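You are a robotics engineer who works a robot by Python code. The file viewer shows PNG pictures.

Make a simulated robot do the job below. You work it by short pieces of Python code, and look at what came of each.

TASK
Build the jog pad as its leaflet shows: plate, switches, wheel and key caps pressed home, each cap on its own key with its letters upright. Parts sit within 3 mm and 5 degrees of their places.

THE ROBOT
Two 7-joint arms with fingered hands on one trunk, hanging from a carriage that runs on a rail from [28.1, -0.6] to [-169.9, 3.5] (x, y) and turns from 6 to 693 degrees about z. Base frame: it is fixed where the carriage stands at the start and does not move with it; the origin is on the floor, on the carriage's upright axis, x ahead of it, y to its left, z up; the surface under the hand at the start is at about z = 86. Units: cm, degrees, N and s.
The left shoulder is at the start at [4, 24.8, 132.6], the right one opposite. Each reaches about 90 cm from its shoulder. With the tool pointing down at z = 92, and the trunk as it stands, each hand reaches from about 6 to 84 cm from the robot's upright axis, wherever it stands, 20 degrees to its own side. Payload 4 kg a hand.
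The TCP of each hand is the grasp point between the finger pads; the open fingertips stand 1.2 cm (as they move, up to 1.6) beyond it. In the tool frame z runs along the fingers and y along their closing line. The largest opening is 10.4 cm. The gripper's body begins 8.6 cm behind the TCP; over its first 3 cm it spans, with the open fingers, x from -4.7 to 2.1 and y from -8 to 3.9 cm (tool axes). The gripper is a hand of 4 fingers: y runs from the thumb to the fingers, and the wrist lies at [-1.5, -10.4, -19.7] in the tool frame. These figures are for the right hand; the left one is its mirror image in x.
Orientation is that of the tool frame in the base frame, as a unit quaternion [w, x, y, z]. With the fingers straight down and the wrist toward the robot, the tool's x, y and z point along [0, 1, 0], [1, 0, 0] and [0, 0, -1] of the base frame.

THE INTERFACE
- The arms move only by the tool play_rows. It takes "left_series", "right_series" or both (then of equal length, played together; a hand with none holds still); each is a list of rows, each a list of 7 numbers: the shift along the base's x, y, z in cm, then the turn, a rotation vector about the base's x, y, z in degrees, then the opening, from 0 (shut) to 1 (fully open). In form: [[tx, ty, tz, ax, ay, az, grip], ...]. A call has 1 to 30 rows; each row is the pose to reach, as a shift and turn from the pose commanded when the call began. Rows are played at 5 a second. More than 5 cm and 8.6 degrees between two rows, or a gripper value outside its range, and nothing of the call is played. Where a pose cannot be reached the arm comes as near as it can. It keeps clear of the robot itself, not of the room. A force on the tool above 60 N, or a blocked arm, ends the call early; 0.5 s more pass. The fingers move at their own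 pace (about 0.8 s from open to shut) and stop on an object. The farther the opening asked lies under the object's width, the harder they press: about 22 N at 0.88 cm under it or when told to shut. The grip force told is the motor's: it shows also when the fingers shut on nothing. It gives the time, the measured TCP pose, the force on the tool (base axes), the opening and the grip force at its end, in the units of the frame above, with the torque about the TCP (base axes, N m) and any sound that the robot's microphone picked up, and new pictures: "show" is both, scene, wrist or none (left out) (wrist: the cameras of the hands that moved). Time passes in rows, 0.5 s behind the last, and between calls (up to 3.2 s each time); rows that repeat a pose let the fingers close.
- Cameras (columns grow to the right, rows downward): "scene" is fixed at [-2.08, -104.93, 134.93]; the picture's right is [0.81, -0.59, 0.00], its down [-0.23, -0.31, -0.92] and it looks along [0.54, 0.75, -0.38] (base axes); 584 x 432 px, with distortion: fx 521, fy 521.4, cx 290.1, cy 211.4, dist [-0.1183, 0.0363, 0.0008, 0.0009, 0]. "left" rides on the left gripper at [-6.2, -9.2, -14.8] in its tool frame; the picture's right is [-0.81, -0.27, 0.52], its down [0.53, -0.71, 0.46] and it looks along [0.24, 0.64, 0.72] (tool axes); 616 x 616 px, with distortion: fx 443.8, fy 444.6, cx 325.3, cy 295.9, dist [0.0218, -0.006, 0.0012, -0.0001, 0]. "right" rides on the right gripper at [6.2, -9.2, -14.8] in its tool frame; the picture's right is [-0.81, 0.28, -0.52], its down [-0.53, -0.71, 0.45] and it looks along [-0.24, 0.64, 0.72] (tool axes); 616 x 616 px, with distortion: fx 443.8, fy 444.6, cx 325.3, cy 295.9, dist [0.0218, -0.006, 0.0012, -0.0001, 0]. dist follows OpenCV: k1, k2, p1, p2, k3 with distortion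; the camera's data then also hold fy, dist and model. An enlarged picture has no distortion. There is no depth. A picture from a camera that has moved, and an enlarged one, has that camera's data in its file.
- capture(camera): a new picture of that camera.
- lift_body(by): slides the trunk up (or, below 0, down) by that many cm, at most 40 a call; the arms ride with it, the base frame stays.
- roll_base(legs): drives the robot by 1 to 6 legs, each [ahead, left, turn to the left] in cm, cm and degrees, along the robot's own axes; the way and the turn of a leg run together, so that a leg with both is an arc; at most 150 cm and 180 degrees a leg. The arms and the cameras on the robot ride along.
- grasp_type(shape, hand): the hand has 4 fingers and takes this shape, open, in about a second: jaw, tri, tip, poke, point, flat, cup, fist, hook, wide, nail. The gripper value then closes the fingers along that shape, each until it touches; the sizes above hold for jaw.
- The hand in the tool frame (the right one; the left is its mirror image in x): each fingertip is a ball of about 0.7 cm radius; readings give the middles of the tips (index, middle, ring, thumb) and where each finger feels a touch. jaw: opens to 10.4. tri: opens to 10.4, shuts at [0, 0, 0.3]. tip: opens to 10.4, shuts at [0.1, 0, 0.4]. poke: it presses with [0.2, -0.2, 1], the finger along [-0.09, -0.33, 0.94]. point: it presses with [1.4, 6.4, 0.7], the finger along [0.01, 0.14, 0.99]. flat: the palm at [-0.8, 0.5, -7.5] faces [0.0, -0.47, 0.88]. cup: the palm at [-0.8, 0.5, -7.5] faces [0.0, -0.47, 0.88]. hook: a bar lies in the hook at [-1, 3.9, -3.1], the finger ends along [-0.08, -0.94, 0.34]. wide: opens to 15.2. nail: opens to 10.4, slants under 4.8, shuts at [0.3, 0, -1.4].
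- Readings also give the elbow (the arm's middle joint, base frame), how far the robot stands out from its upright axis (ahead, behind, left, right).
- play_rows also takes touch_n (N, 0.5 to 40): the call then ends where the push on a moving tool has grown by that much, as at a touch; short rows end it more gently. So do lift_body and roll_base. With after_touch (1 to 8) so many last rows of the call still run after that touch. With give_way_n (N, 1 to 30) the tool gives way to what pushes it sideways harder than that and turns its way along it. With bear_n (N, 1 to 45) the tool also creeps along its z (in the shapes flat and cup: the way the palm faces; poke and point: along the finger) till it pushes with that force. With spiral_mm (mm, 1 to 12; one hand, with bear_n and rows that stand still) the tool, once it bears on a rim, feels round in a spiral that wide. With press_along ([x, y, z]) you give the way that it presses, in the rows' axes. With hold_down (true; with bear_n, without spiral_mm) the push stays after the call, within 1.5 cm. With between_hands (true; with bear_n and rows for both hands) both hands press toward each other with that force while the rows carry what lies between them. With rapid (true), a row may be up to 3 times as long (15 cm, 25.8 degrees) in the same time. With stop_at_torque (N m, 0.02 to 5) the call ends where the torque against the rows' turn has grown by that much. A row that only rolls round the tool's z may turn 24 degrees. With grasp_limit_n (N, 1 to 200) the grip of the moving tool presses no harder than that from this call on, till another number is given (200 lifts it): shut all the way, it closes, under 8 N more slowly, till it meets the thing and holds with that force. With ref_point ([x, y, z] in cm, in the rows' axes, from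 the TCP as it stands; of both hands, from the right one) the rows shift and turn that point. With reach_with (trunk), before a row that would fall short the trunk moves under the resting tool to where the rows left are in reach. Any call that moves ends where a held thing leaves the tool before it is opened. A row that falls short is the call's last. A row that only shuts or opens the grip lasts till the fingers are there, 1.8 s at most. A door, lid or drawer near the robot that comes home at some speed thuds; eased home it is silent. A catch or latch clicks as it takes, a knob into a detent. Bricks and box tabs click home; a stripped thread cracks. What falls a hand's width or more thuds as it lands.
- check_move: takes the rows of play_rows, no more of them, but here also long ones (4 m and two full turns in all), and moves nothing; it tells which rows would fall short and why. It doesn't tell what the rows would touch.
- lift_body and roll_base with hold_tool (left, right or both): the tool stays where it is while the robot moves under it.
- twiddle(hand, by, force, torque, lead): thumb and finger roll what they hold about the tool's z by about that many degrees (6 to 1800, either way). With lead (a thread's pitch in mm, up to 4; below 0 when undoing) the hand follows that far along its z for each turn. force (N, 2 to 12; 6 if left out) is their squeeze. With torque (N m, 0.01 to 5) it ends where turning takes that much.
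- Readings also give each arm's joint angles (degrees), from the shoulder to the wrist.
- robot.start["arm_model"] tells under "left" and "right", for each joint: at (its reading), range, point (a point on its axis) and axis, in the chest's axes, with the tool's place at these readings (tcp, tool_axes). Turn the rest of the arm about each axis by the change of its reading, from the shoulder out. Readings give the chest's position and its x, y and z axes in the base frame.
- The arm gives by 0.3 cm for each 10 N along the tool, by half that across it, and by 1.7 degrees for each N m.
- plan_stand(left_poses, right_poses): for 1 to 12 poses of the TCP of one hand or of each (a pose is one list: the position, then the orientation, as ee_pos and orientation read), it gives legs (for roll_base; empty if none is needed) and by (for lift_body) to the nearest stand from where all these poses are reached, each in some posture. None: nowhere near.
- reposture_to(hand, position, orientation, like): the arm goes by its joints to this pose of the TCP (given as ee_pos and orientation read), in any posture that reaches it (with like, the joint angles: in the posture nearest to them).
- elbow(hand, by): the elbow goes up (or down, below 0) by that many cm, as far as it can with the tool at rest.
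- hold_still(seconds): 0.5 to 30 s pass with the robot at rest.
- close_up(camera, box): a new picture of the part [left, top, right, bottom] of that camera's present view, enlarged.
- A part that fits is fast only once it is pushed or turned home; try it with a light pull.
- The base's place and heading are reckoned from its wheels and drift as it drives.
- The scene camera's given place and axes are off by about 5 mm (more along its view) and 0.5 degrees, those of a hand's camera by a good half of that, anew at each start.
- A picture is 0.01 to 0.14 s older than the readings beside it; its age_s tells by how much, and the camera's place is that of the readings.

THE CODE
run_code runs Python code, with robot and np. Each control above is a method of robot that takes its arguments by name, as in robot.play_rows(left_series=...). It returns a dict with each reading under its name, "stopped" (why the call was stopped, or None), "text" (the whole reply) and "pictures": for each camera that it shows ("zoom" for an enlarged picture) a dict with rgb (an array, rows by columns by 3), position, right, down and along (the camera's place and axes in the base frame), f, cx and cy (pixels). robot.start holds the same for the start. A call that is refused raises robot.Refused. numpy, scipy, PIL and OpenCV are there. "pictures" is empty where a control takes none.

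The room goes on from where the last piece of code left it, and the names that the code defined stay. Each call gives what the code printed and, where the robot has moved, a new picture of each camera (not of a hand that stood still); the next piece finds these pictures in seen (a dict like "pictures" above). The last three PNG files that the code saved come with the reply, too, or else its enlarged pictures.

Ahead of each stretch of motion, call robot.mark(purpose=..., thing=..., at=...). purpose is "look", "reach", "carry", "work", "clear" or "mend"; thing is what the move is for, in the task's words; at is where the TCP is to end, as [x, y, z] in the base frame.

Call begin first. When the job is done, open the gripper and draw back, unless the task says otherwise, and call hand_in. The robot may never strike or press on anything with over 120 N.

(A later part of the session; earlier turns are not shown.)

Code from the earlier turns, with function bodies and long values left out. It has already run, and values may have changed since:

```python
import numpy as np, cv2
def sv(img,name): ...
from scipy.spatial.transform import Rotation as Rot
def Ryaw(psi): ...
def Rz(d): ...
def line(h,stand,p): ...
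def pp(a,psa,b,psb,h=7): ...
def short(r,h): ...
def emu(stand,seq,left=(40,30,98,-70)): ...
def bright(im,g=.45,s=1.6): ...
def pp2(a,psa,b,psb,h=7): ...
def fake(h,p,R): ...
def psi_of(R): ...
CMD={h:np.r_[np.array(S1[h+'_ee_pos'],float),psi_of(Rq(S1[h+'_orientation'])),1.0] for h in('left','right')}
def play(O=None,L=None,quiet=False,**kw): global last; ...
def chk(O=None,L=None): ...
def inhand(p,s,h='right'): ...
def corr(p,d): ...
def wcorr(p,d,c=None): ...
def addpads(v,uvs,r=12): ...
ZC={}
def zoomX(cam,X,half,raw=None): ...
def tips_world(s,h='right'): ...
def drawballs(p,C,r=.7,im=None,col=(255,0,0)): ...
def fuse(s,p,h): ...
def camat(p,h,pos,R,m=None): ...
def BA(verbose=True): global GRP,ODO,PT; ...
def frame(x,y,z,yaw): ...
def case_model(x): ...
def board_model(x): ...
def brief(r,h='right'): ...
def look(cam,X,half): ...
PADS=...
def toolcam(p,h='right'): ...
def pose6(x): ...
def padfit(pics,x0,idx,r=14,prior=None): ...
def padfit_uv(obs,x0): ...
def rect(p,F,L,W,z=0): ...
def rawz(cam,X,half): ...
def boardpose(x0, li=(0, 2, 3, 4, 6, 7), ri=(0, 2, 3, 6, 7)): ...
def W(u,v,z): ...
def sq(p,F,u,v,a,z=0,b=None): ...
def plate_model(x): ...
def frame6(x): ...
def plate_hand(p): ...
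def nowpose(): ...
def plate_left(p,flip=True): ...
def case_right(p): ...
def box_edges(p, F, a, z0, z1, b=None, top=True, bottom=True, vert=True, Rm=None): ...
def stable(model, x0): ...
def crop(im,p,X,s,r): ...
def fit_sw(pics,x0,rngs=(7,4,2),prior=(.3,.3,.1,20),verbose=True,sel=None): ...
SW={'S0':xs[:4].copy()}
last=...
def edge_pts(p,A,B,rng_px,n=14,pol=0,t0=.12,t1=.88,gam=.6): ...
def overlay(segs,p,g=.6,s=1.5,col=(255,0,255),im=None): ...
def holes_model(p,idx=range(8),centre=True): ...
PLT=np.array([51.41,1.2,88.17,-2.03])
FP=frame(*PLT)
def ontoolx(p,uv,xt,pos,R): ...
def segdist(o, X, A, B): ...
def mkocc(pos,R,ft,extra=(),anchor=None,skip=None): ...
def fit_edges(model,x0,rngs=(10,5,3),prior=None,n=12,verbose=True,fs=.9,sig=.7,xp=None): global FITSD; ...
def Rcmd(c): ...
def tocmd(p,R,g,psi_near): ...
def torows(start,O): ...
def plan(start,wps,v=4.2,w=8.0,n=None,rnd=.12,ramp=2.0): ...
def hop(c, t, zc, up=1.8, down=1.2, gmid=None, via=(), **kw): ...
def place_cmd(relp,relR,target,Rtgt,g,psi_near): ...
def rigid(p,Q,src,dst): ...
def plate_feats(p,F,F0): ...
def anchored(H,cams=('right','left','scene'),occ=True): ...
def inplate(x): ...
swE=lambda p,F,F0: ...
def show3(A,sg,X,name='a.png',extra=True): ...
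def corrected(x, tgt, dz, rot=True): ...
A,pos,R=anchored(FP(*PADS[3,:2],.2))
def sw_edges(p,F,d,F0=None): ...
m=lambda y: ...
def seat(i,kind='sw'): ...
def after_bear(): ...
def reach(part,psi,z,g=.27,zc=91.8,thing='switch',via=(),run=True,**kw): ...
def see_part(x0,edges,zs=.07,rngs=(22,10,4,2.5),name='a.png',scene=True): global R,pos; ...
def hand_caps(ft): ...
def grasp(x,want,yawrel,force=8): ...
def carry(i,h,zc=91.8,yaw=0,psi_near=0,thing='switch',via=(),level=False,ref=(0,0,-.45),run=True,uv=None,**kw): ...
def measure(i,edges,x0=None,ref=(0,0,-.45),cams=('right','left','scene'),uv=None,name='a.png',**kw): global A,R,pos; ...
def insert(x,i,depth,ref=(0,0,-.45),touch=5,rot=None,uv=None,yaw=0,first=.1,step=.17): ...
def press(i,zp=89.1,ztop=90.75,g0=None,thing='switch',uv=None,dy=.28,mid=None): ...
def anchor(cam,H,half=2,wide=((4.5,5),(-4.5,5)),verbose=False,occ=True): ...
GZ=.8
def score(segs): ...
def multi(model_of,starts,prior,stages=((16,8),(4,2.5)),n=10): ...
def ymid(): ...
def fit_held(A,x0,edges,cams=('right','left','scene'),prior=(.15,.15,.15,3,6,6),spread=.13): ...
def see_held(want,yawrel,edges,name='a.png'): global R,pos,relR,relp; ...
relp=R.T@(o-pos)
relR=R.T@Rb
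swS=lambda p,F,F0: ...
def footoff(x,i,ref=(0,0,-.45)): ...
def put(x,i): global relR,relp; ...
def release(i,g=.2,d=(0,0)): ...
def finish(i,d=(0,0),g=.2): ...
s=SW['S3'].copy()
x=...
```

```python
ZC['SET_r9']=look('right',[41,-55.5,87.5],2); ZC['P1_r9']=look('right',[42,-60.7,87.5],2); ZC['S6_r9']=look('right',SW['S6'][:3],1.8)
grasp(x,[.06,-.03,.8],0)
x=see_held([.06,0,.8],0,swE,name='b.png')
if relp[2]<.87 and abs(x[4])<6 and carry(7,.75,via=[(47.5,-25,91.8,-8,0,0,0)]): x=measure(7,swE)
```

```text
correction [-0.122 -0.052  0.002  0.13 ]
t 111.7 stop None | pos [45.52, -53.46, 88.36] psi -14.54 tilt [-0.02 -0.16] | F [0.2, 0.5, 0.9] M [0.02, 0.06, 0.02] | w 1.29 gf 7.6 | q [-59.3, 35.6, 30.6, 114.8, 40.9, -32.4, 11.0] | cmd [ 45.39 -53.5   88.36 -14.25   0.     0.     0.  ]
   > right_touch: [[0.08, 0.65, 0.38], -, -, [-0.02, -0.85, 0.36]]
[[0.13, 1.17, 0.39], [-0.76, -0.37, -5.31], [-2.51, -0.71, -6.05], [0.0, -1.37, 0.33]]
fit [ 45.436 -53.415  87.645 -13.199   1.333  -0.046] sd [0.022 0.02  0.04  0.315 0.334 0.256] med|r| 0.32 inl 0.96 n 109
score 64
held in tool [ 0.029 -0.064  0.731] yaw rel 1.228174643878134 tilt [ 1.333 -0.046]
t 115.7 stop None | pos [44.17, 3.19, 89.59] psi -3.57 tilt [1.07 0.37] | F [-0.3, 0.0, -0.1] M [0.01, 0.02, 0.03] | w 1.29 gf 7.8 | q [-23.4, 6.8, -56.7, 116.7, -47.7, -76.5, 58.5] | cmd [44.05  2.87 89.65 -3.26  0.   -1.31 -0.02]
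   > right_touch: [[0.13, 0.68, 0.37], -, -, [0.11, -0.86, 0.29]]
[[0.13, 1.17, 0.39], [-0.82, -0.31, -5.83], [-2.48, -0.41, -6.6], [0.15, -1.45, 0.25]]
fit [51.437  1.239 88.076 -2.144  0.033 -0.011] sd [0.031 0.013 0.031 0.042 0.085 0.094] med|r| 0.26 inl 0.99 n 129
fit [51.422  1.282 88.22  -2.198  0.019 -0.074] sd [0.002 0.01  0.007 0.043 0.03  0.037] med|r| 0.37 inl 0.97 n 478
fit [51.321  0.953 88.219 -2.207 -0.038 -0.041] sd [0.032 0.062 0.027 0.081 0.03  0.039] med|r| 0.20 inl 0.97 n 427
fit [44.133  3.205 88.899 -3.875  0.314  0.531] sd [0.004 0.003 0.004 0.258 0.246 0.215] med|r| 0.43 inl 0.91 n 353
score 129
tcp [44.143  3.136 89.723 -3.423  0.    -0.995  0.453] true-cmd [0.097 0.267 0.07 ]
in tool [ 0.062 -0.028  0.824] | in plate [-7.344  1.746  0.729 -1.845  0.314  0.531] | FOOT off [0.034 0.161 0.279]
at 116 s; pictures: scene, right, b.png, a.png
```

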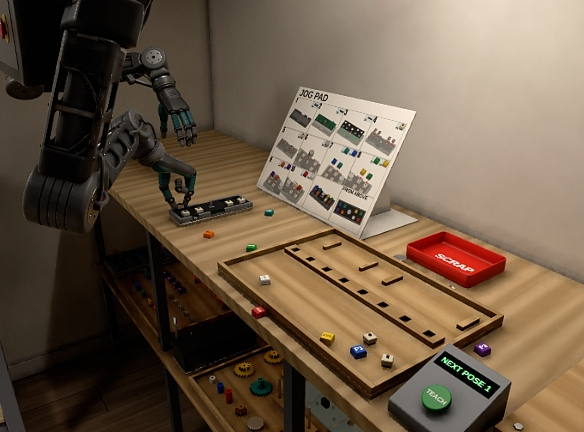

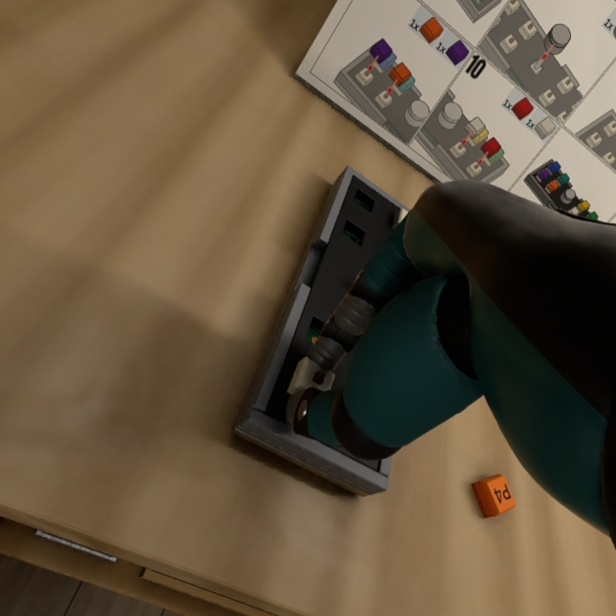

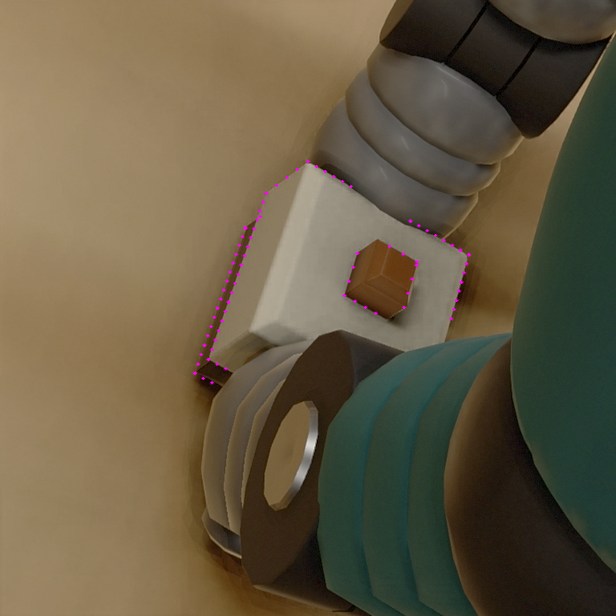

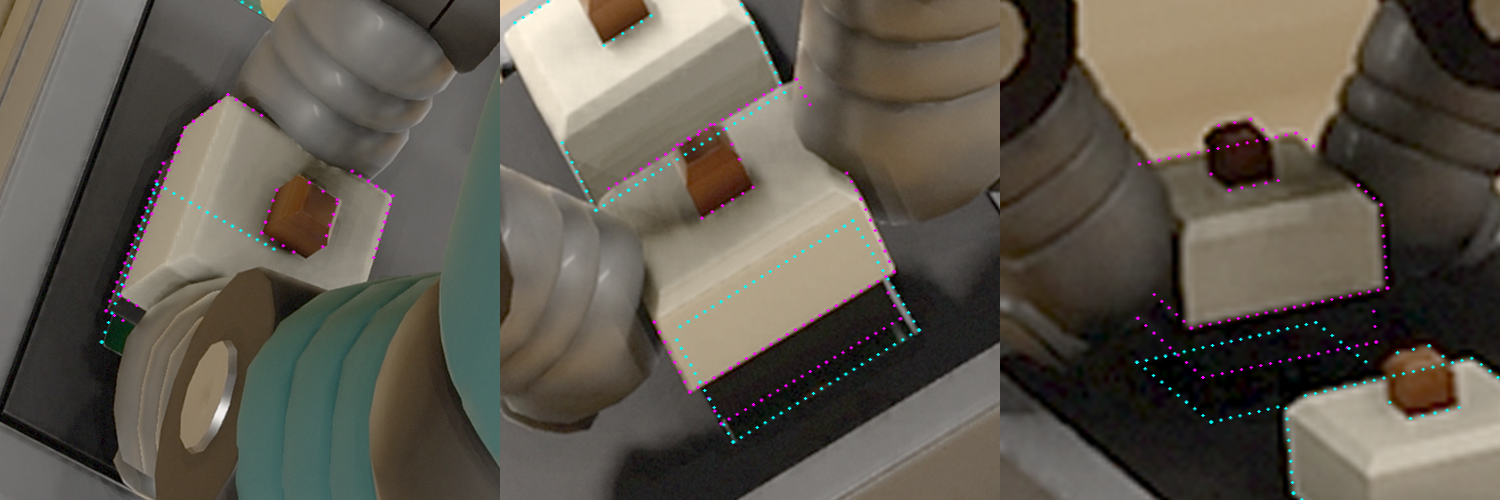

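```python
res=put(x,7)
```

```text
shift [-0.044 -0.147  0.001  1.86   0.    -0.308 -0.534]
t 116.8 stop None | pos [44.26, 2.91, 89.29] psi -1.62 tilt [ 1.37 -0.42] | F [-2.1, 1.3, 2.3] M [0.01, 0.01, 0.01] | w 1.29 gf 8.3 | q [-23.1, 7.8, -56.7, 116.7, -47.3, -75.7, 57.5] | cmd [44.    2.72 89.15 -1.4   0.   -1.61 -0.56]
   > right_touch: [[0.18, 0.7, 0.44], -, -, [0.08, -0.89, 0.28]]
[[0.1, 1.13, 0.35], [-0.82, -0.31, -5.83], [-2.48, -0.41, -6.6], [0.08, -1.38, 0.34]]
fit [51.457  1.21  88.119 -2.036  0.039 -0.004] sd [0.03  0.012 0.03  0.041 0.085 0.095] med|r| 0.23 inl 1.00 n 133
fit [51.428  1.286 88.218 -2.214  0.009 -0.074] sd [0.002 0.011 0.007 0.043 0.03  0.037] med|r| 0.38 inl 0.96 n 480
fit [51.316  0.944 88.222 -2.169 -0.051 -0.041] sd [0.032 0.062 0.027 0.081 0.03  0.038] med|r| 0.21 inl 0.96 n 426
fit [44.096  2.901 88.606 -3.371  0.463 -6.112] sd [0.004 0.004 0.004 0.294 0.27  0.262] med|r| 0.46 inl 0.92 n 314
score 113
tcp [44.173  2.826 89.335 -1.603  0.    -1.397 -0.328] true-cmd [0.17  0.104 0.181]
in tool [ 0.077 -0.097  0.726] | in plate [-7.37   1.441  0.436 -1.341  0.463 -6.112] | FOOT off [ 0.005 -0.197 -0.012]
CHECK BY EYE
at 117 s; pictures: scene, right, b.png
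```

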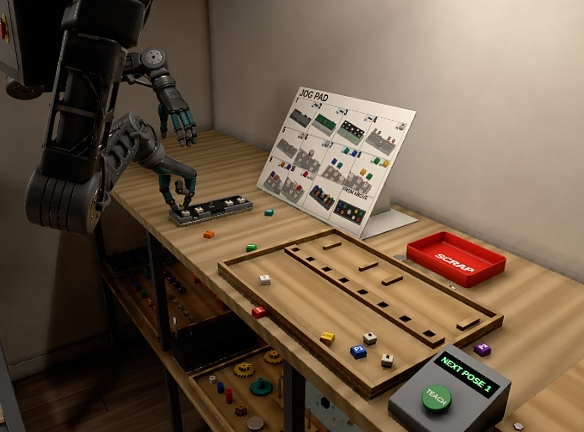

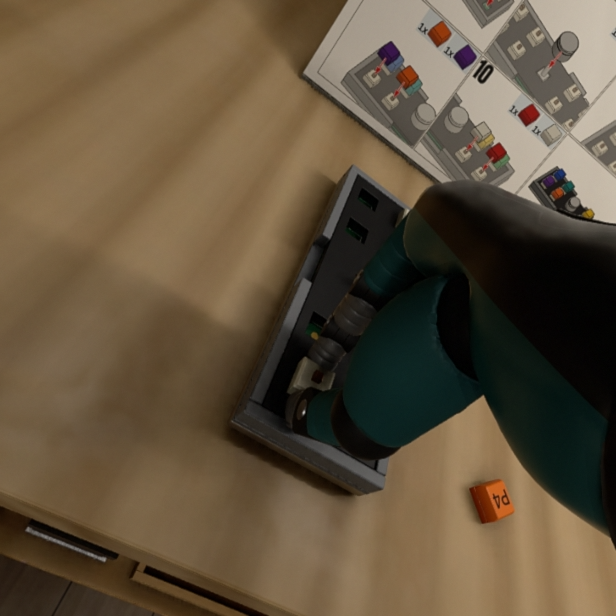

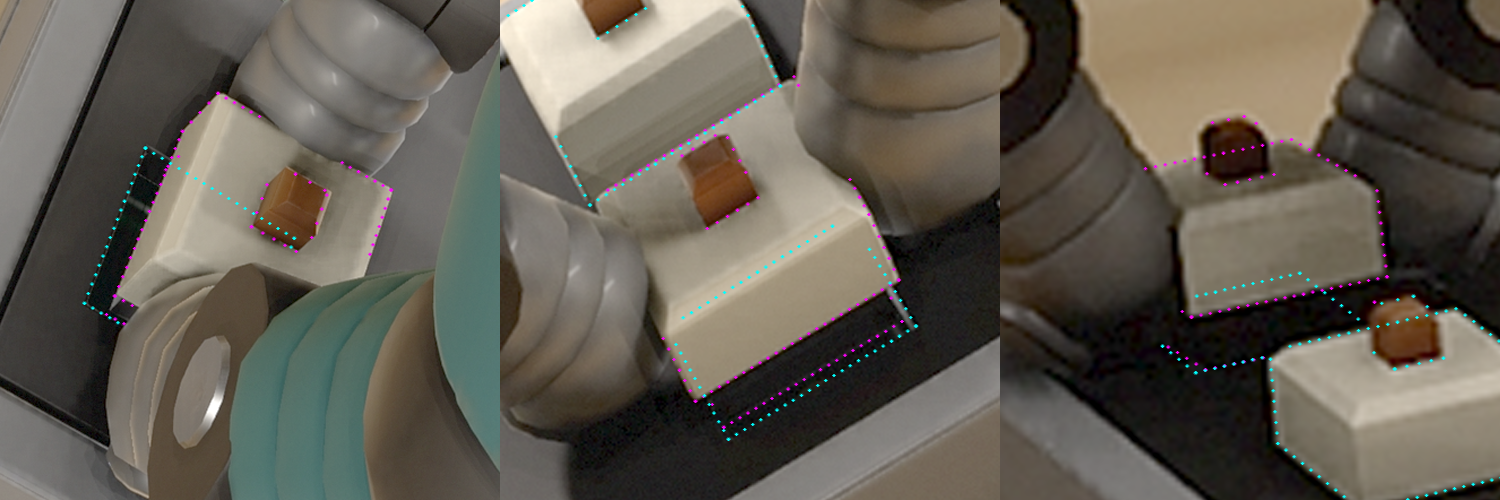

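```python
SET=np.array([.11,.10])
def insert(x,i,depth,ref=(0,0,-.45),touch=5,rot=None,uv=None,yaw=0,first=.1,step=.17,k=.7,settled=None,pre=()):
    uv=PADS[i,:2] if uv is None else uv
    c=CMD['right'].copy(); o,Rb=pose6(x); f=o+Rb@np.array(ref); y=inplate(x)
    Q=Rz(PLT[3]+yaw)@Rb.T if rot is None else Rot.from_rotvec(np.radians(rot)).as_matrix()@Rz((yaw-y[3]+180)%360-180)
    tg=FP(*uv,0); tg[2]=f[2]; pn=tg+Q@(pos-f); d=pn-pos
    if k: d[:2]+=k*((pos-c[:3])[:2]-(SET if settled is None else settled))
    t=tocmd(c[:3]+d,Q@Rcmd(c),c[4],c[3]); print('shift',(t-c))
    h=f[2]-PLT[2]; ds=[first]+list(np.arange(first+step,h+depth,step))+[h+depth]
    play(np.array(list(pre)+[t-[0,0,d,0,0,0,0] for d in ds]),touch_n=touch); print(last['right_fingertips'])
    if last['stopped']:
        p_,_=nowpose(); CMD['right'][2]=p_[2]+.06
x=res; o,Rb=pose6(x); relp=R.T@(o-pos); relR=R.T@Rb
robot.mark(purpose='mend',thing='switch',at=[44.15,3.0,89.35])
pos[2]-=.12; x=x-[0,0,.12,0,0,0]   # the arm springs down when unloaded; heights are taken from the command
up=CMD['right']+[0,0,.35,0,0,0,0]
insert(x,7,.1,rot=[4.5,0,0],first=-.35,step=.15,touch=4,pre=[up])
x=measure(7,swE,spread=0)
```

```text
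shift [ 0.045  0.109 -0.006  1.215  0.     0.01   4.502]
t 118.5 stop stopped in row 5 (right hand): the force on the tool changed by as much as was asked; the commanded pose now lies on the row's line, as far along as the tool got | pos [44.21, 2.78, 89.15] psi -0.54 tilt [1.47 3.88] | F [0.2, -1.1, 0.9] M [-0.04, 0.02, 0.01] | w 1.29 gf 8.2 | q [-23.1, 10.8, -56.2, 118.6, -43.6, -71.9, 59.2] | cmd [44.05  2.83 89.18 -0.18  0.   -1.6   3.95]
   > right_touch: [[0.1, 0.73, 0.38], -, -, [0.15, -0.98, 0.32]]
   > stopped in row 5 (right hand): the force on the tool changed by as much as was asked; the commanded pose now lies on the row's line, as far along as the tool got
[[0.12, 1.2, 0.43], [-0.82, -0.31, -5.83], [-2.48, -0.41, -6.6], [0.12, -1.48, 0.21]]
fit [51.493  1.127 88.042 -2.098  0.065 -0.007] sd [0.034 0.011 0.033 0.043 0.088 0.099] med|r| 0.31 inl 0.95 n 112
fit [51.413  1.304 88.212 -2.222  0.025 -0.073] sd [0.002 0.011 0.008 0.043 0.03  0.037] med|r| 0.40 inl 0.96 n 454
fit [51.319  0.949 88.221 -2.196 -0.043 -0.041] sd [0.032 0.062 0.027 0.081 0.03  0.038] med|r| 0.18 inl 0.97 n 425
fit [44.11   3.041 88.515 -1.783  1.203  4.075] sd [0.004 0.003 0.004 0.276 0.27  0.243] med|r| 0.48 inl 0.88 n 336
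score 118
tcp [44.15   2.901 89.297 -0.423  0.    -1.55   3.894] true-cmd [0.103 0.069 0.06 ]
in tool [ 0.087 -0.062  0.788] | in plate [-7.361  1.581  0.345  0.247  1.203  4.075] | FOOT off [ 0.01   0.023 -0.104]
at 119 s; pictures: scene, right, a.png
```

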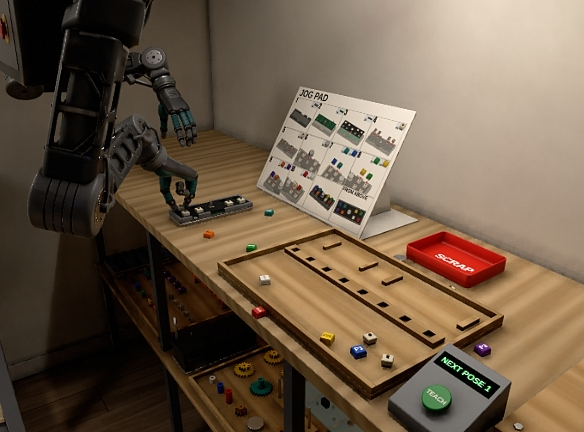

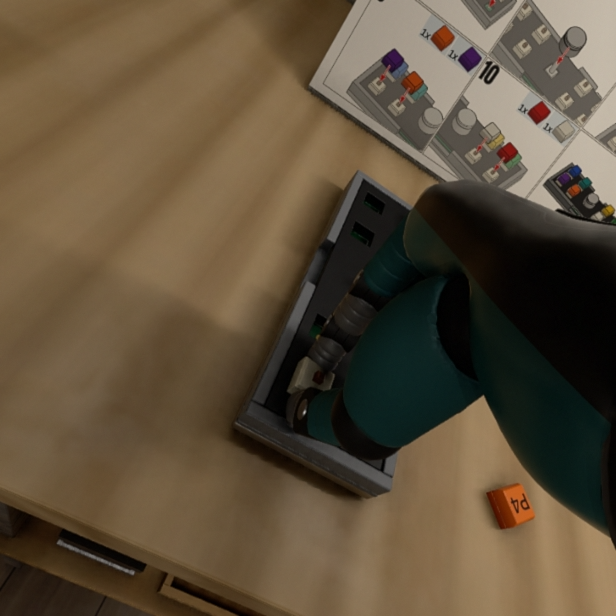

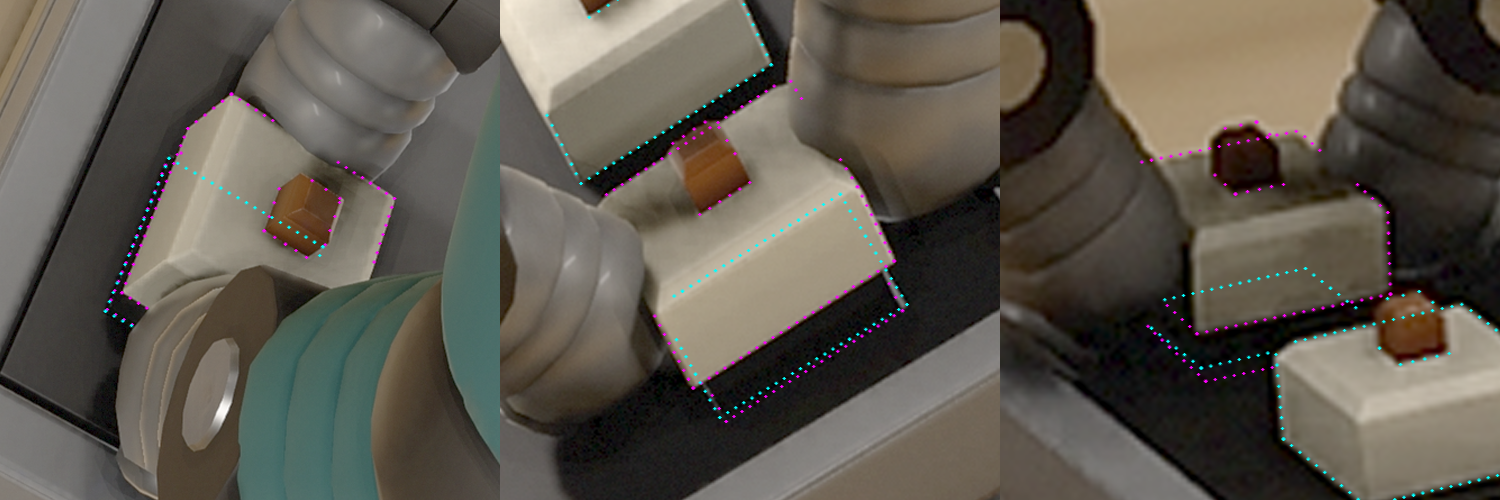

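```python
finish(7,g=.21)
```

```text
t 119.8 stop None | pos [44.34, 2.79, 89.14] psi -0.62 tilt [1.64 3.88] | F [1.1, 0.3, 0.6] M [0.02, 0.02, -0.05] | w 1.88 gf 0.0 | q [-23.1, 10.8, -56.2, 118.6, -43.6, -71.9, 59.2] | cmd [44.05  2.83 89.24 -0.18  0.21 -1.6   3.95]
   > right_touch: [-, -, -, [0.53, -1.84, 1.12]]
[[0.0, 1.62, 0.44], [-0.84, -0.29, -5.88], [-2.48, -0.41, -6.6], [0.03, -1.61, 0.22]]
fit [51.408  1.077 88.127 -2.132  0.033 -0.   ] sd [0.035 0.011 0.034 0.038 0.088 0.099] med|r| 0.29 inl 0.95 n 114
fit [51.36   1.311 88.2   -2.199  0.031 -0.071] sd [0.002 0.011 0.008 0.043 0.03  0.037] med|r| 0.39 inl 0.96 n 444
fit [51.321  0.955 88.218 -2.2   -0.04  -0.04 ] sd [0.032 0.062 0.027 0.081 0.03  0.039] med|r| 0.18 inl 0.97 n 422
fit [ 44.149   2.946  88.232  -2.549   2.111 -10.788] sd [0.009 0.009 0.007 0.476 0.629 0.639] med|r| 0.84 inl 0.78 n 177
score 39
tcp [44.265  2.891 89.331 -0.459  0.    -1.653  3.888] true-cmd [0.219 0.06  0.094]
in tool [-0.02  -0.148  1.097] | in plate [ -7.318   1.488   0.062  -0.519   2.111 -10.788] | FOOT off [ 0.045 -0.186 -0.38 ]
NOT SEATED
at 120 s; pictures: scene, right, a.png
```

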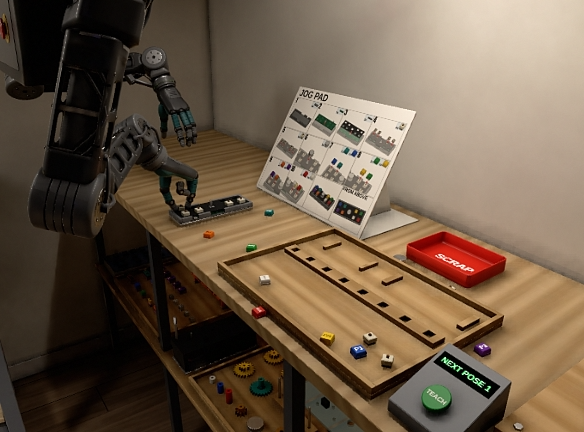

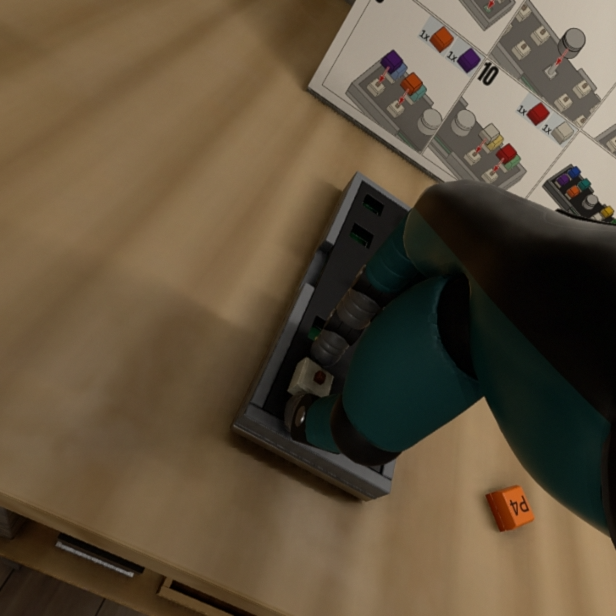

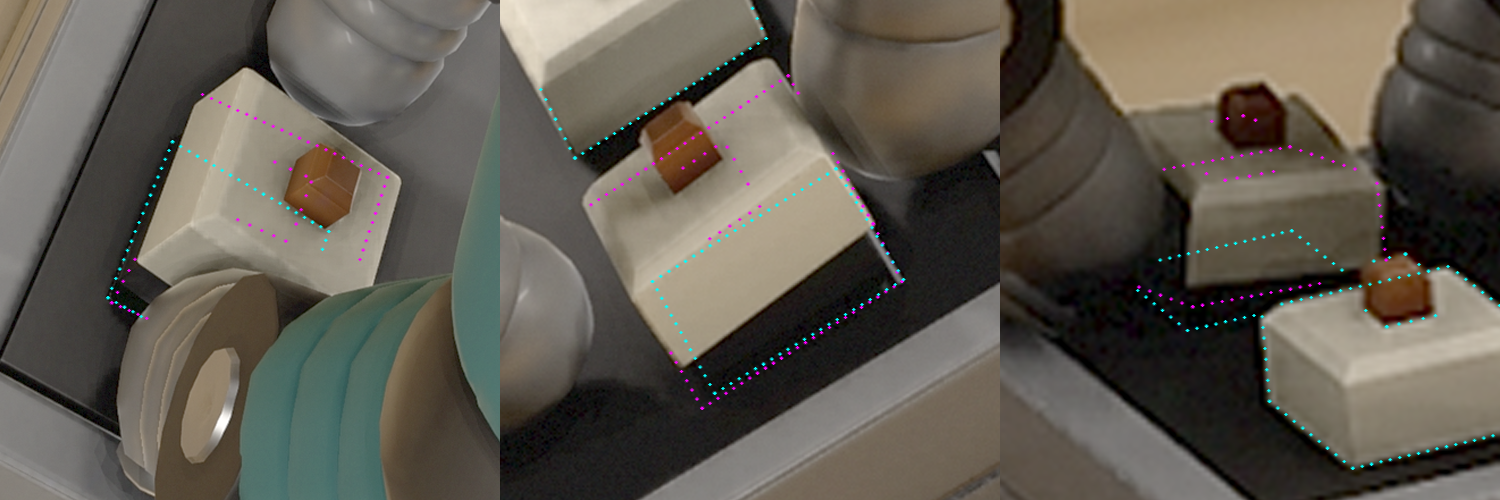

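```python
x=measure(7,swE,x0=np.r_[FP(*PADS[7,:2],.33),PLT[3],3,4],spread=0)
o,Rb=pose6(x)
print([ (Rz(-PLT[3])@(o+Rb@np.array([a*.683,b*.683,-.45])-PLT[:3])-[*PADS[7,:2],0]).round(3).tolist() for a in(1,-1) for b in(1,-1)])
sv(bright(np.hstack([A['right'][0][0]['rgb'],A['left'][0][0]['rgb']]),.4,1.2),'b.png')
```

```text
fit [51.405  1.077 88.13  -2.13   0.035 -0.005] sd [0.035 0.011 0.034 0.038 0.088 0.099] med|r| 0.30 inl 0.95 n 114
fit [51.36   1.311 88.2   -2.199  0.031 -0.07 ] sd [0.002 0.011 0.008 0.043 0.03  0.037] med|r| 0.39 inl 0.97 n 444
fit [51.321  0.953 88.219 -2.202 -0.04  -0.04 ] sd [0.032 0.062 0.027 0.081 0.03  0.039] med|r| 0.18 inl 0.97 n 423
fit [44.161  3.05  88.546 -1.607  7.132  8.113] sd [0.004 0.003 0.004 0.258 0.272 0.207] med|r| 0.49 inl 0.93 n 346
score 126
tcp [44.269  2.891 89.327 -0.462  0.    -1.655  3.892] true-cmd [0.222 0.059 0.09 ]
in tool [ 0.106 -0.132  0.787] | in plate [-7.31   1.592  0.376  0.423  7.132  8.113] | FOOT off [ 0.014  0.065 -0.066]
[[0.699, 0.747, -0.055], [0.685, -0.606, -0.246], [-0.657, 0.737, 0.115], [-0.671, -0.616, -0.076]]
at 120 s; pictures: a.png, b.png
```

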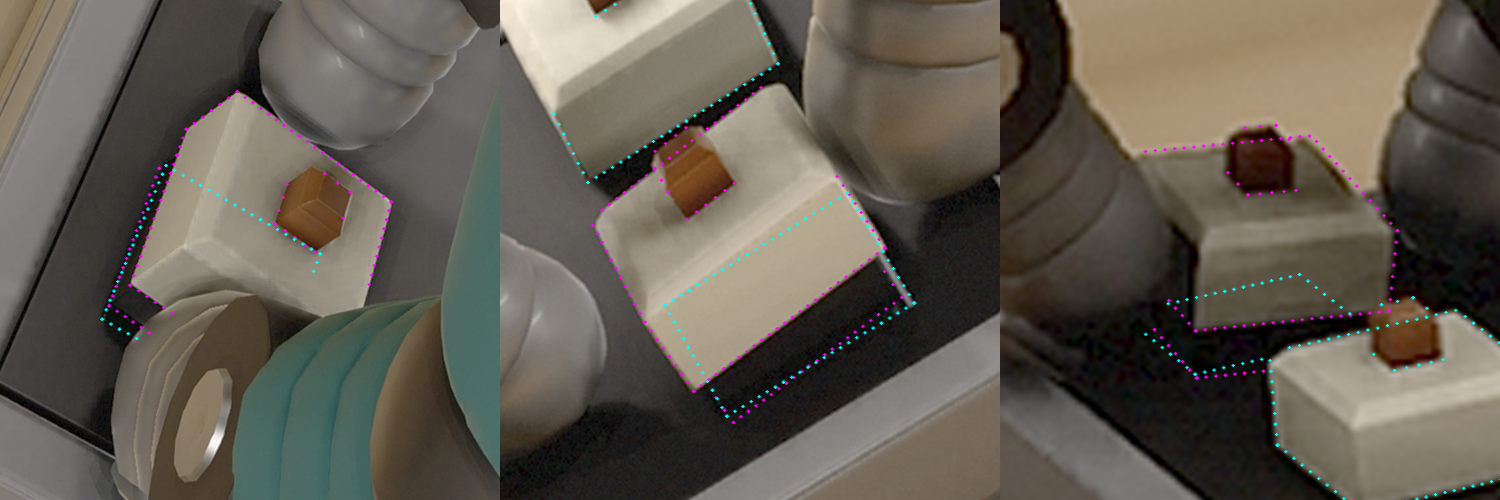

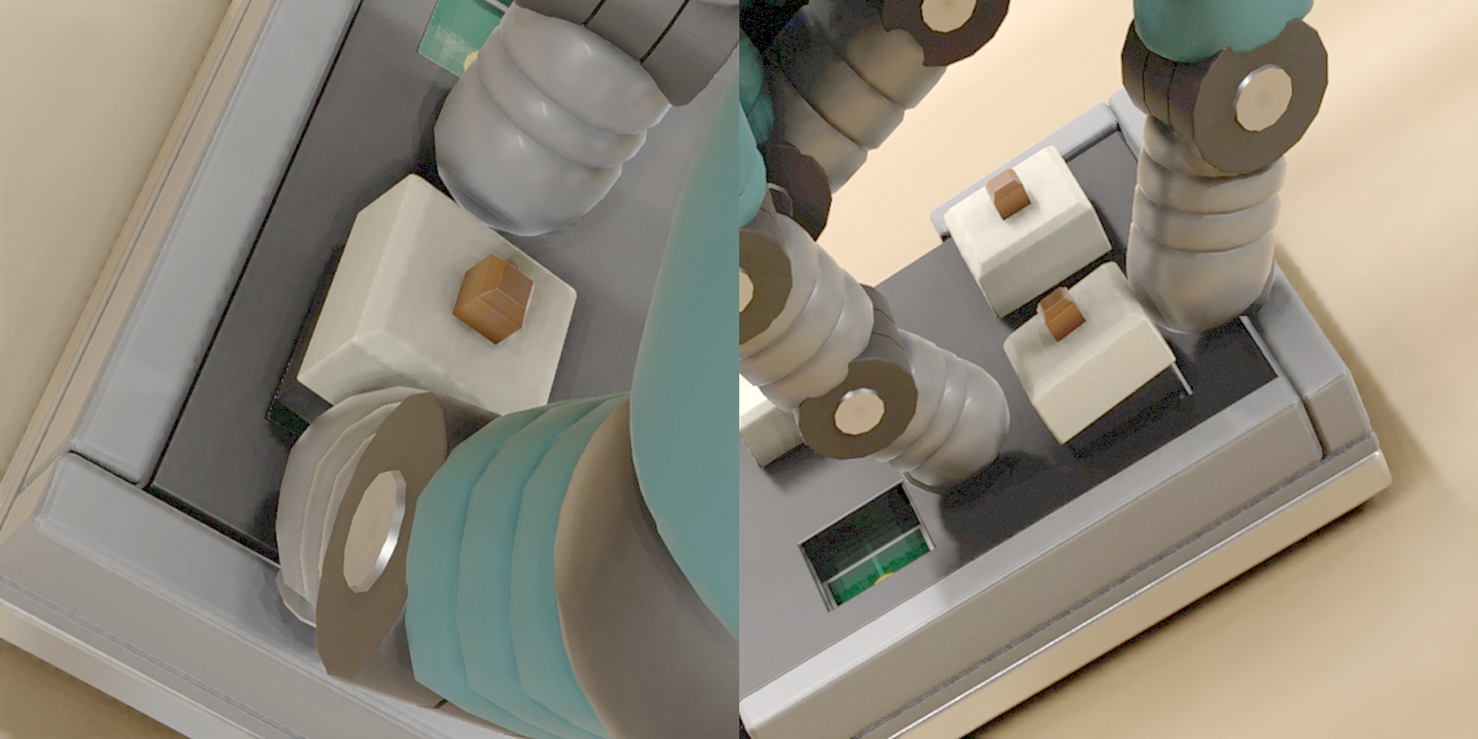

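```python
c=CMD['right'].copy(); c[0]-=.05; c[2]+=.04; c[4]=0
play(np.array([c,c]),grasp_limit_n=8); print(last['right_fingertips'])
x=measure(7,swE,x0=x+[-.05,0,0,0,-4,0],spread=.1)
o,Rb=pose6(x)
def corners(x,i):
    o,Rb=pose6(x); print('corners',[ (Rz(-PLT[3])@(o+Rb@np.array([a*.683,b*.683,-.45])-PLT[:3])-[*PADS[i,:2],0]).round(2).tolist() for a in(1,-1) for b in(1,-1)])
corners(x,7)
```

```text
t 121.4 stop None | pos [44.3, 3.01, 89.38] psi -0.54 tilt [1.72 3.96] | F [1.7, 0.8, 3.6] M [0.0, -0.03, -0.04] | w 0.78 gf 5.4 | q [-23.1, 10.8, -56.3, 118.7, -43.7, -71.9, 59.2] | cmd [44.    2.83 89.28 -0.18  0.   -1.6   3.95]
   > right_touch: [[0.17, 0.52, 0.74], -, -, [0.07, -0.94, 0.62]]
   > heard: snap
[[0.12, 0.94, 0.43], [-0.98, -0.25, -5.26], [-2.53, -0.67, -6.07], [0.12, -1.41, 0.34]]
fit [51.448  1.15  88.143 -2.105  0.037 -0.002] sd [0.033 0.01  0.032 0.044 0.089 0.099] med|r| 0.35 inl 0.94 n 112
fit [51.353  1.308 88.203 -2.196  0.016 -0.073] sd [0.002 0.011 0.007 0.042 0.03  0.037] med|r| 0.38 inl 0.97 n 491
fit [51.314  0.94  88.224 -2.172 -0.055 -0.04 ] sd [0.032 0.062 0.027 0.081 0.03  0.038] med|r| 0.20 inl 0.97 n 427
fit [44.123  3.1   88.657 -0.78  -4.969  7.141] sd [0.006 0.003 0.006 0.412 0.385 0.29 ] med|r| 0.89 inl 0.66 n 202
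score 43
tcp [44.235  2.935 89.437 -0.428  0.    -1.686  3.989] true-cmd [0.238 0.104 0.16 ]
in tool [ 0.11  -0.137  0.786] | in plate [-7.35   1.641  0.487  1.25  -4.969  7.141] | FOOT off [0.067 0.107 0.042]
corners [[0.73, 0.8, 0.19], [0.77, -0.56, 0.02], [-0.64, 0.77, 0.07], [-0.59, -0.58, -0.1]]
at 121 s; pictures: scene, right, a.png
```

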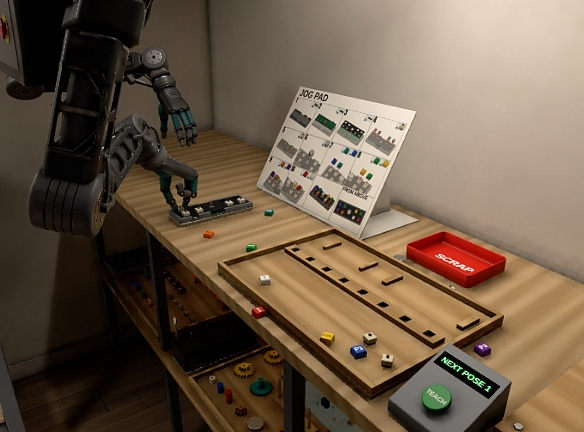

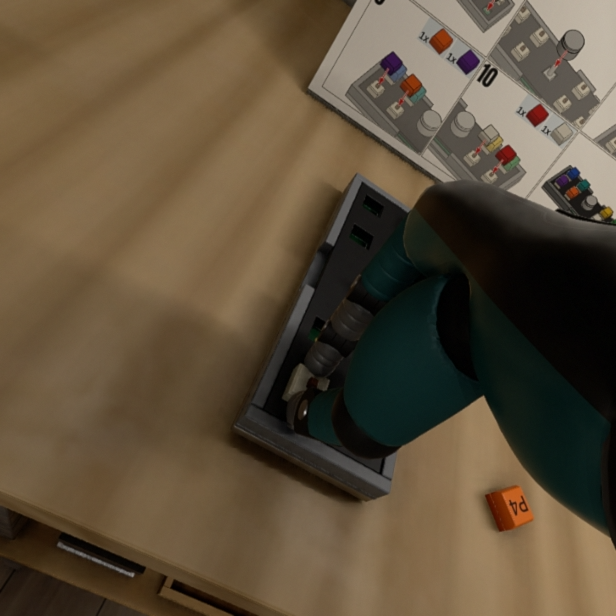

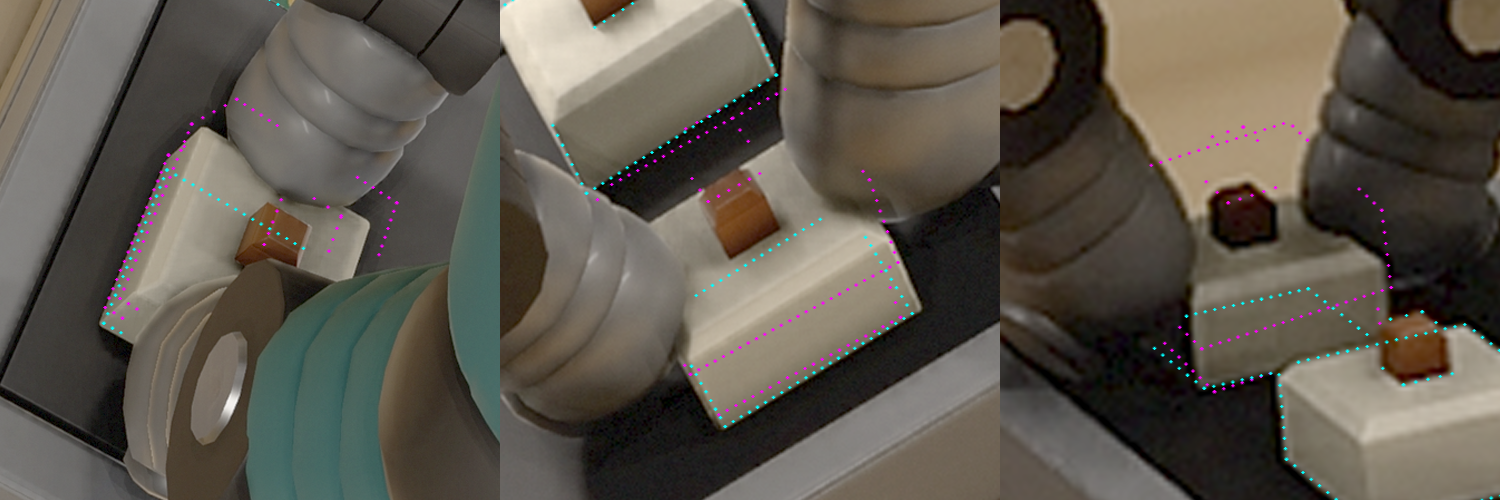

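```python
x=measure(7,swS,x0=np.r_[FP(*PADS[7,:2],.02),PLT[3],0,0],spread=0,name='b.png'); y=inplate(x)
if y[2]<.06 and np.abs(y[4:]).max()<2:
    seat(7)
    SW['S5'],_=fit_sw([ZC['S5_r8']],SW['S5'],rngs=(20,10,4,2),prior=(.2,.2,.05,4))
    SW['S6'],_=fit_sw([ZC['S6_r9']],SW['S6'],rngs=(20,10,4,2),prior=(.2,.2,.05,4))
    s=SW['S5'].copy(); print(s)
    c=CMD['right'].copy(); o1=c.copy(); o1[4]=.2; o1[2]+=.5
    t=np.array([s[0]-.08,s[1]-.05,87.52+GZ+.04,s[3]+90,.25,0,0]); t[:3]-=Ryaw(t[3])@[.05,-.05,0]
    O=np.vstack([o1,hop(o1,t,91.8,up=2,down=1.6,gmid=.25,via=[(48,-25,91.8,35,.25,0,0)])]); O=np.vstack([O[:-1],(O[-2]+3*t)/4,t])
    print(chk(O),len(O))
```

```text
fit [51.449  1.147 88.144 -2.076  0.039 -0.003] sd [0.032 0.01  0.032 0.041 0.089 0.099] med|r| 0.25 inl 0.93 n 111
fit [51.353  1.308 88.203 -2.197  0.018 -0.073] sd [0.002 0.011 0.007 0.042 0.03  0.037] med|r| 0.37 inl 0.97 n 491
fit [51.315  0.942 88.224 -2.169 -0.054 -0.04 ] sd [0.032 0.062 0.027 0.081 0.03  0.038] med|r| 0.20 inl 0.97 n 427
fit [44.078  3.048 88.195 -1.762  0.462 -0.136] sd [0.007 0.004 0.005 0.344 0.48  0.341] med|r| 0.33 inl 0.92 n 214
score 80
tcp [44.236  2.942 89.436 -0.458  0.    -1.688  3.99 ] true-cmd [0.239 0.111 0.159]
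in tool [ 0.018 -0.195  1.24 ] | in plate [-7.393  1.587  0.025  0.268  0.462 -0.136] | FOOT off [-0.016 -0.004 -0.425]
fit [ 45.551 -59.822  87.54   -9.907] sd [0.013 0.006 0.032 0.272] med|r| 0.44 inl 0.99 n 77
fit [ 43.93  -65.055  87.563  34.149] sd [0.008 0.028 0.022 0.204] med|r| 0.26 inl 0.93 n 112
[ 45.551 -59.822  87.54   -9.907]
True 20
at 121 s; pictures: scene, b.png
```

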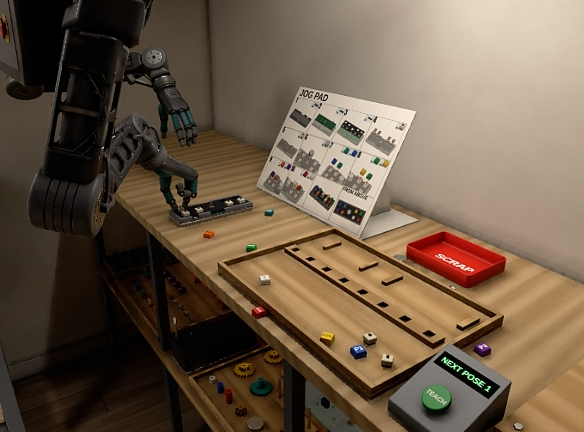

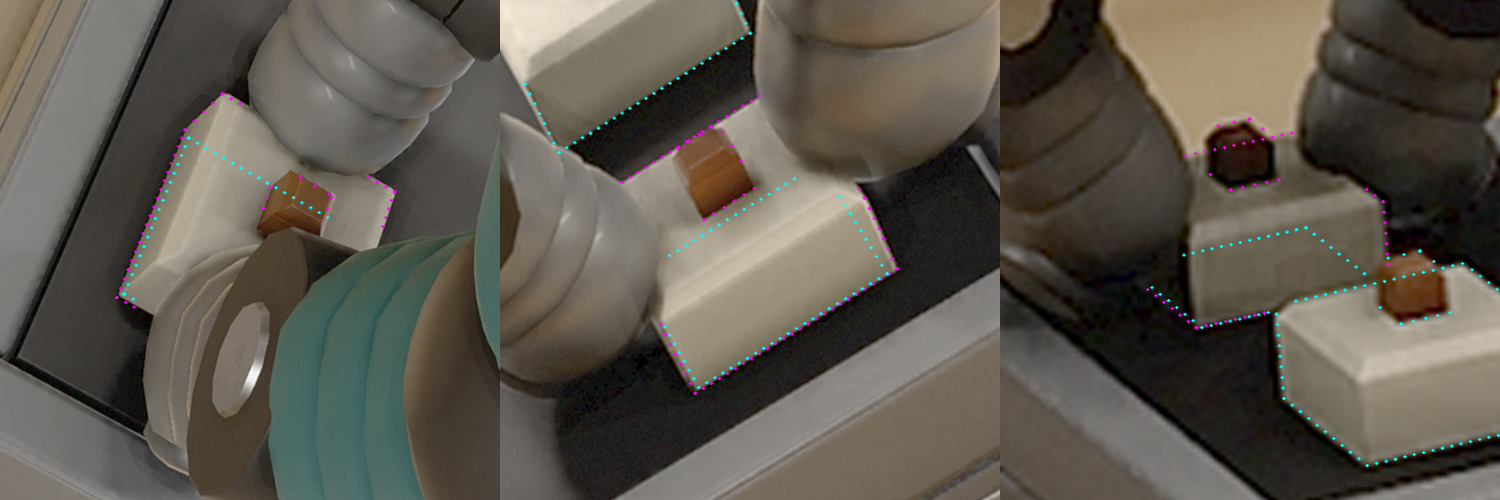

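```python
robot.mark(purpose='reach',thing='switch',at=[float(v) for v in t[:3]])
play(O,grasp_limit_n=12); print(last['right_fingertips']); x=see_part(s,swE)
```

```text
t 125.8 stop None | pos [45.6, -59.55, 88.39] psi 79.33 tilt [0.12 0.1 ] | F [-0.4, -0.6, -0.2] M [-0.01, 0.0, 0.03] | w 2.58 gf 0.1 | q [5.6, 89.5, -60.0, 73.8, -26.4, 58.3, 44.9] | cmd [ 45.53 -59.83  88.36  80.09   0.25   0.     0.  ]
[[0.0, 2.01, 0.44], [-0.93, -0.38, -4.75], [-2.41, -0.68, -5.46], [0.01, -2.04, 0.29]]
fit [ 45.594 -59.813  87.519  -9.822] sd [0.014 0.016 0.029 0.308] med|r| 0.20 inl 0.97 n 124
in tool [-0.002 -0.192  0.902] yaw rel -89.2383621523445 tcp [ 45.626 -59.626  88.421] cmd [ 45.529 -59.831  88.36   80.093]
at 126 s; pictures: scene, right, a.png
```

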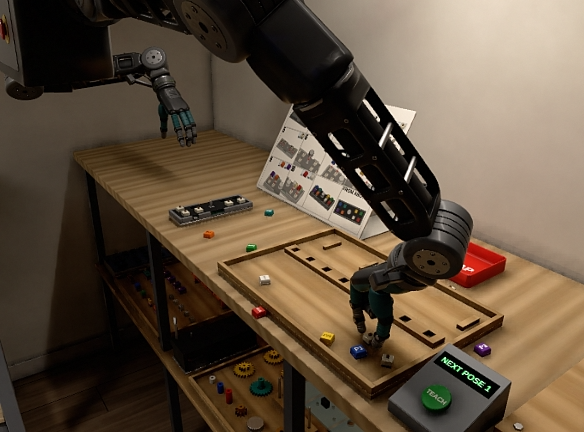

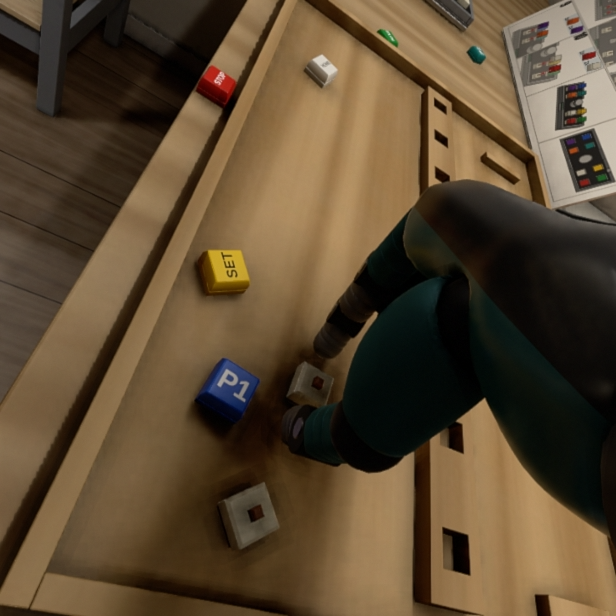

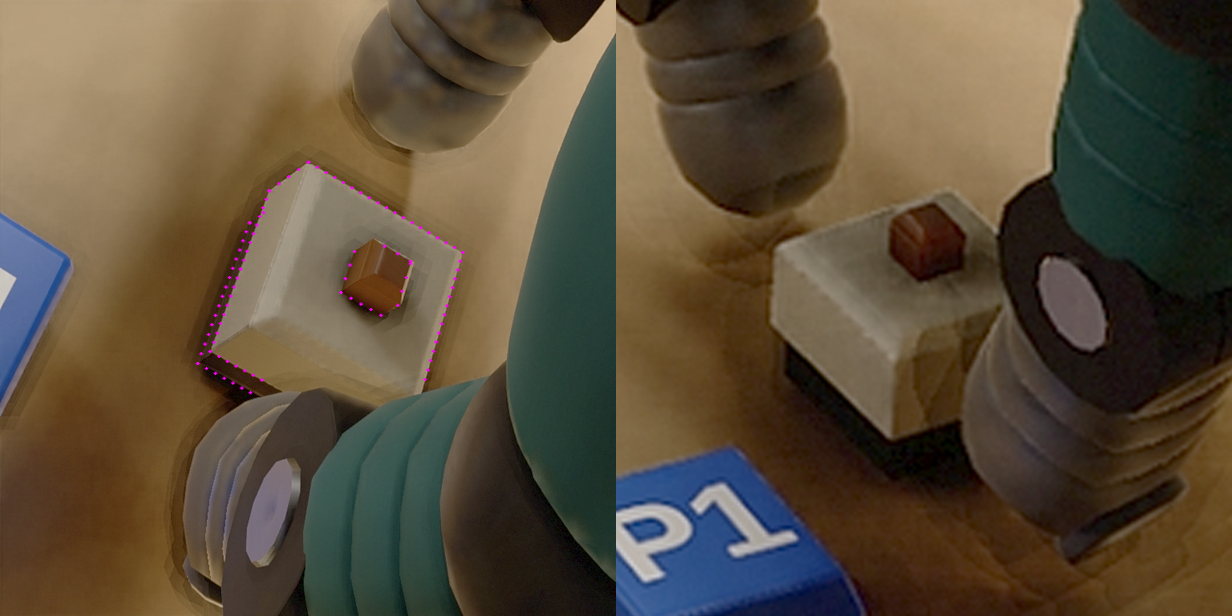

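```python
ZC['SET_r10']=look('right',[41,-55.5,87.5],2); ZC['P1_r10']=look('right',[42,-60.7,87.5],2); ZC['S6_r10']=look('right',SW['S6'][:3],1.8)
OFF=np.array([.11,.11,.03])
grasp(x,[.06,-.05,.8],0)
x=see_held([.06,0,.8],0,swE,name='b.png')
if relp[2]<.87 and abs(x[4])<6:
    relp[2]=(relp[2]+.85)/2
    if carry(6,.75,via=[(48,-25,91.8,35,0,0,0)]): x=measure(6,swE)
```

```text
correction [ 0.034 -0.15  -0.102  0.762]
t 127.5 stop None | pos [45.5, -59.93, 88.34] psi 80.36 tilt [0. 0.] | F [0.7, -0.5, -0.5] M [0.04, 0.01, 0.0] | w 1.25 gf 8.7 | q [5.8, 88.9, -59.8, 73.0, -27.4, 59.1, 44.5] | cmd [ 45.56 -59.98  88.26  80.85   0.     0.     0.  ]
   > right_touch: [[0.13, 0.61, 0.41], -, -, [0.04, -0.84, 0.28]]
[[0.05, 1.07, 0.43], [-0.88, -0.23, -5.25], [-2.47, -0.62, -6.07], [-0.02, -1.48, 0.34]]
fit [ 45.474 -60.127  87.608  82.175   0.849  -0.373] sd [0.018 0.023 0.04  0.329 0.362 0.266] med|r| 0.31 inl 0.89 n 110
score 63
held in tool [ 0.083 -0.16   0.771] yaw rel 1.7138353151906927 tilt [ 0.849 -0.373]
t 131.8 stop None | pos [47.56, 2.75, 89.67] psi -3.98 tilt [1.23 0.36] | F [-0.5, 0.4, 0.1] M [0.02, 0.02, -0.01] | w 1.22 gf 8.2 | q [-16.6, 7.6, -56.4, 115.2, -41.9, -78.8, 59.0] | cmd [47.51  2.72 89.7  -3.75  0.   -0.88  0.42]
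   > right_touch: [[0.05, 0.58, 0.35], -, -, [0.06, -0.88, 0.39]]
[[0.05, 1.07, 0.43], [-0.8, -0.19, -5.89], [-2.48, -0.48, -6.48], [0.1, -1.53, 0.41]]
fit [51.448  1.078 88.145 -2.097  0.132 -0.047] sd [0.007 0.006 0.011 0.027 0.047 0.085] med|r| 0.25 inl 0.99 n 247
fit [51.401  1.323 88.23  -2.105 -0.023 -0.055] sd [0.002 0.01  0.007 0.039 0.03  0.035] med|r| 0.31 inl 0.98 n 556
fit [51.301  0.923 88.234 -2.188 -0.033 -0.037] sd [0.029 0.059 0.026 0.078 0.029 0.038] med|r| 0.17 inl 0.97 n 472
fit [47.433  2.92  88.861 -4.409  1.175  0.325] sd [0.004 0.003 0.004 0.257 0.255 0.209] med|r| 0.27 inl 0.92 n 333
score 125
tcp [47.56   2.823 89.69  -3.868  0.    -1.309  0.572] true-cmd [ 0.05   0.101 -0.013]
in tool [ 0.08  -0.152  0.826] | in plate [-4.036  1.578  0.691 -2.379  1.175  0.325] | FOOT off [-0.055 -0.009  0.241]
at 132 s; pictures: scene, right, b.png, a.png
```

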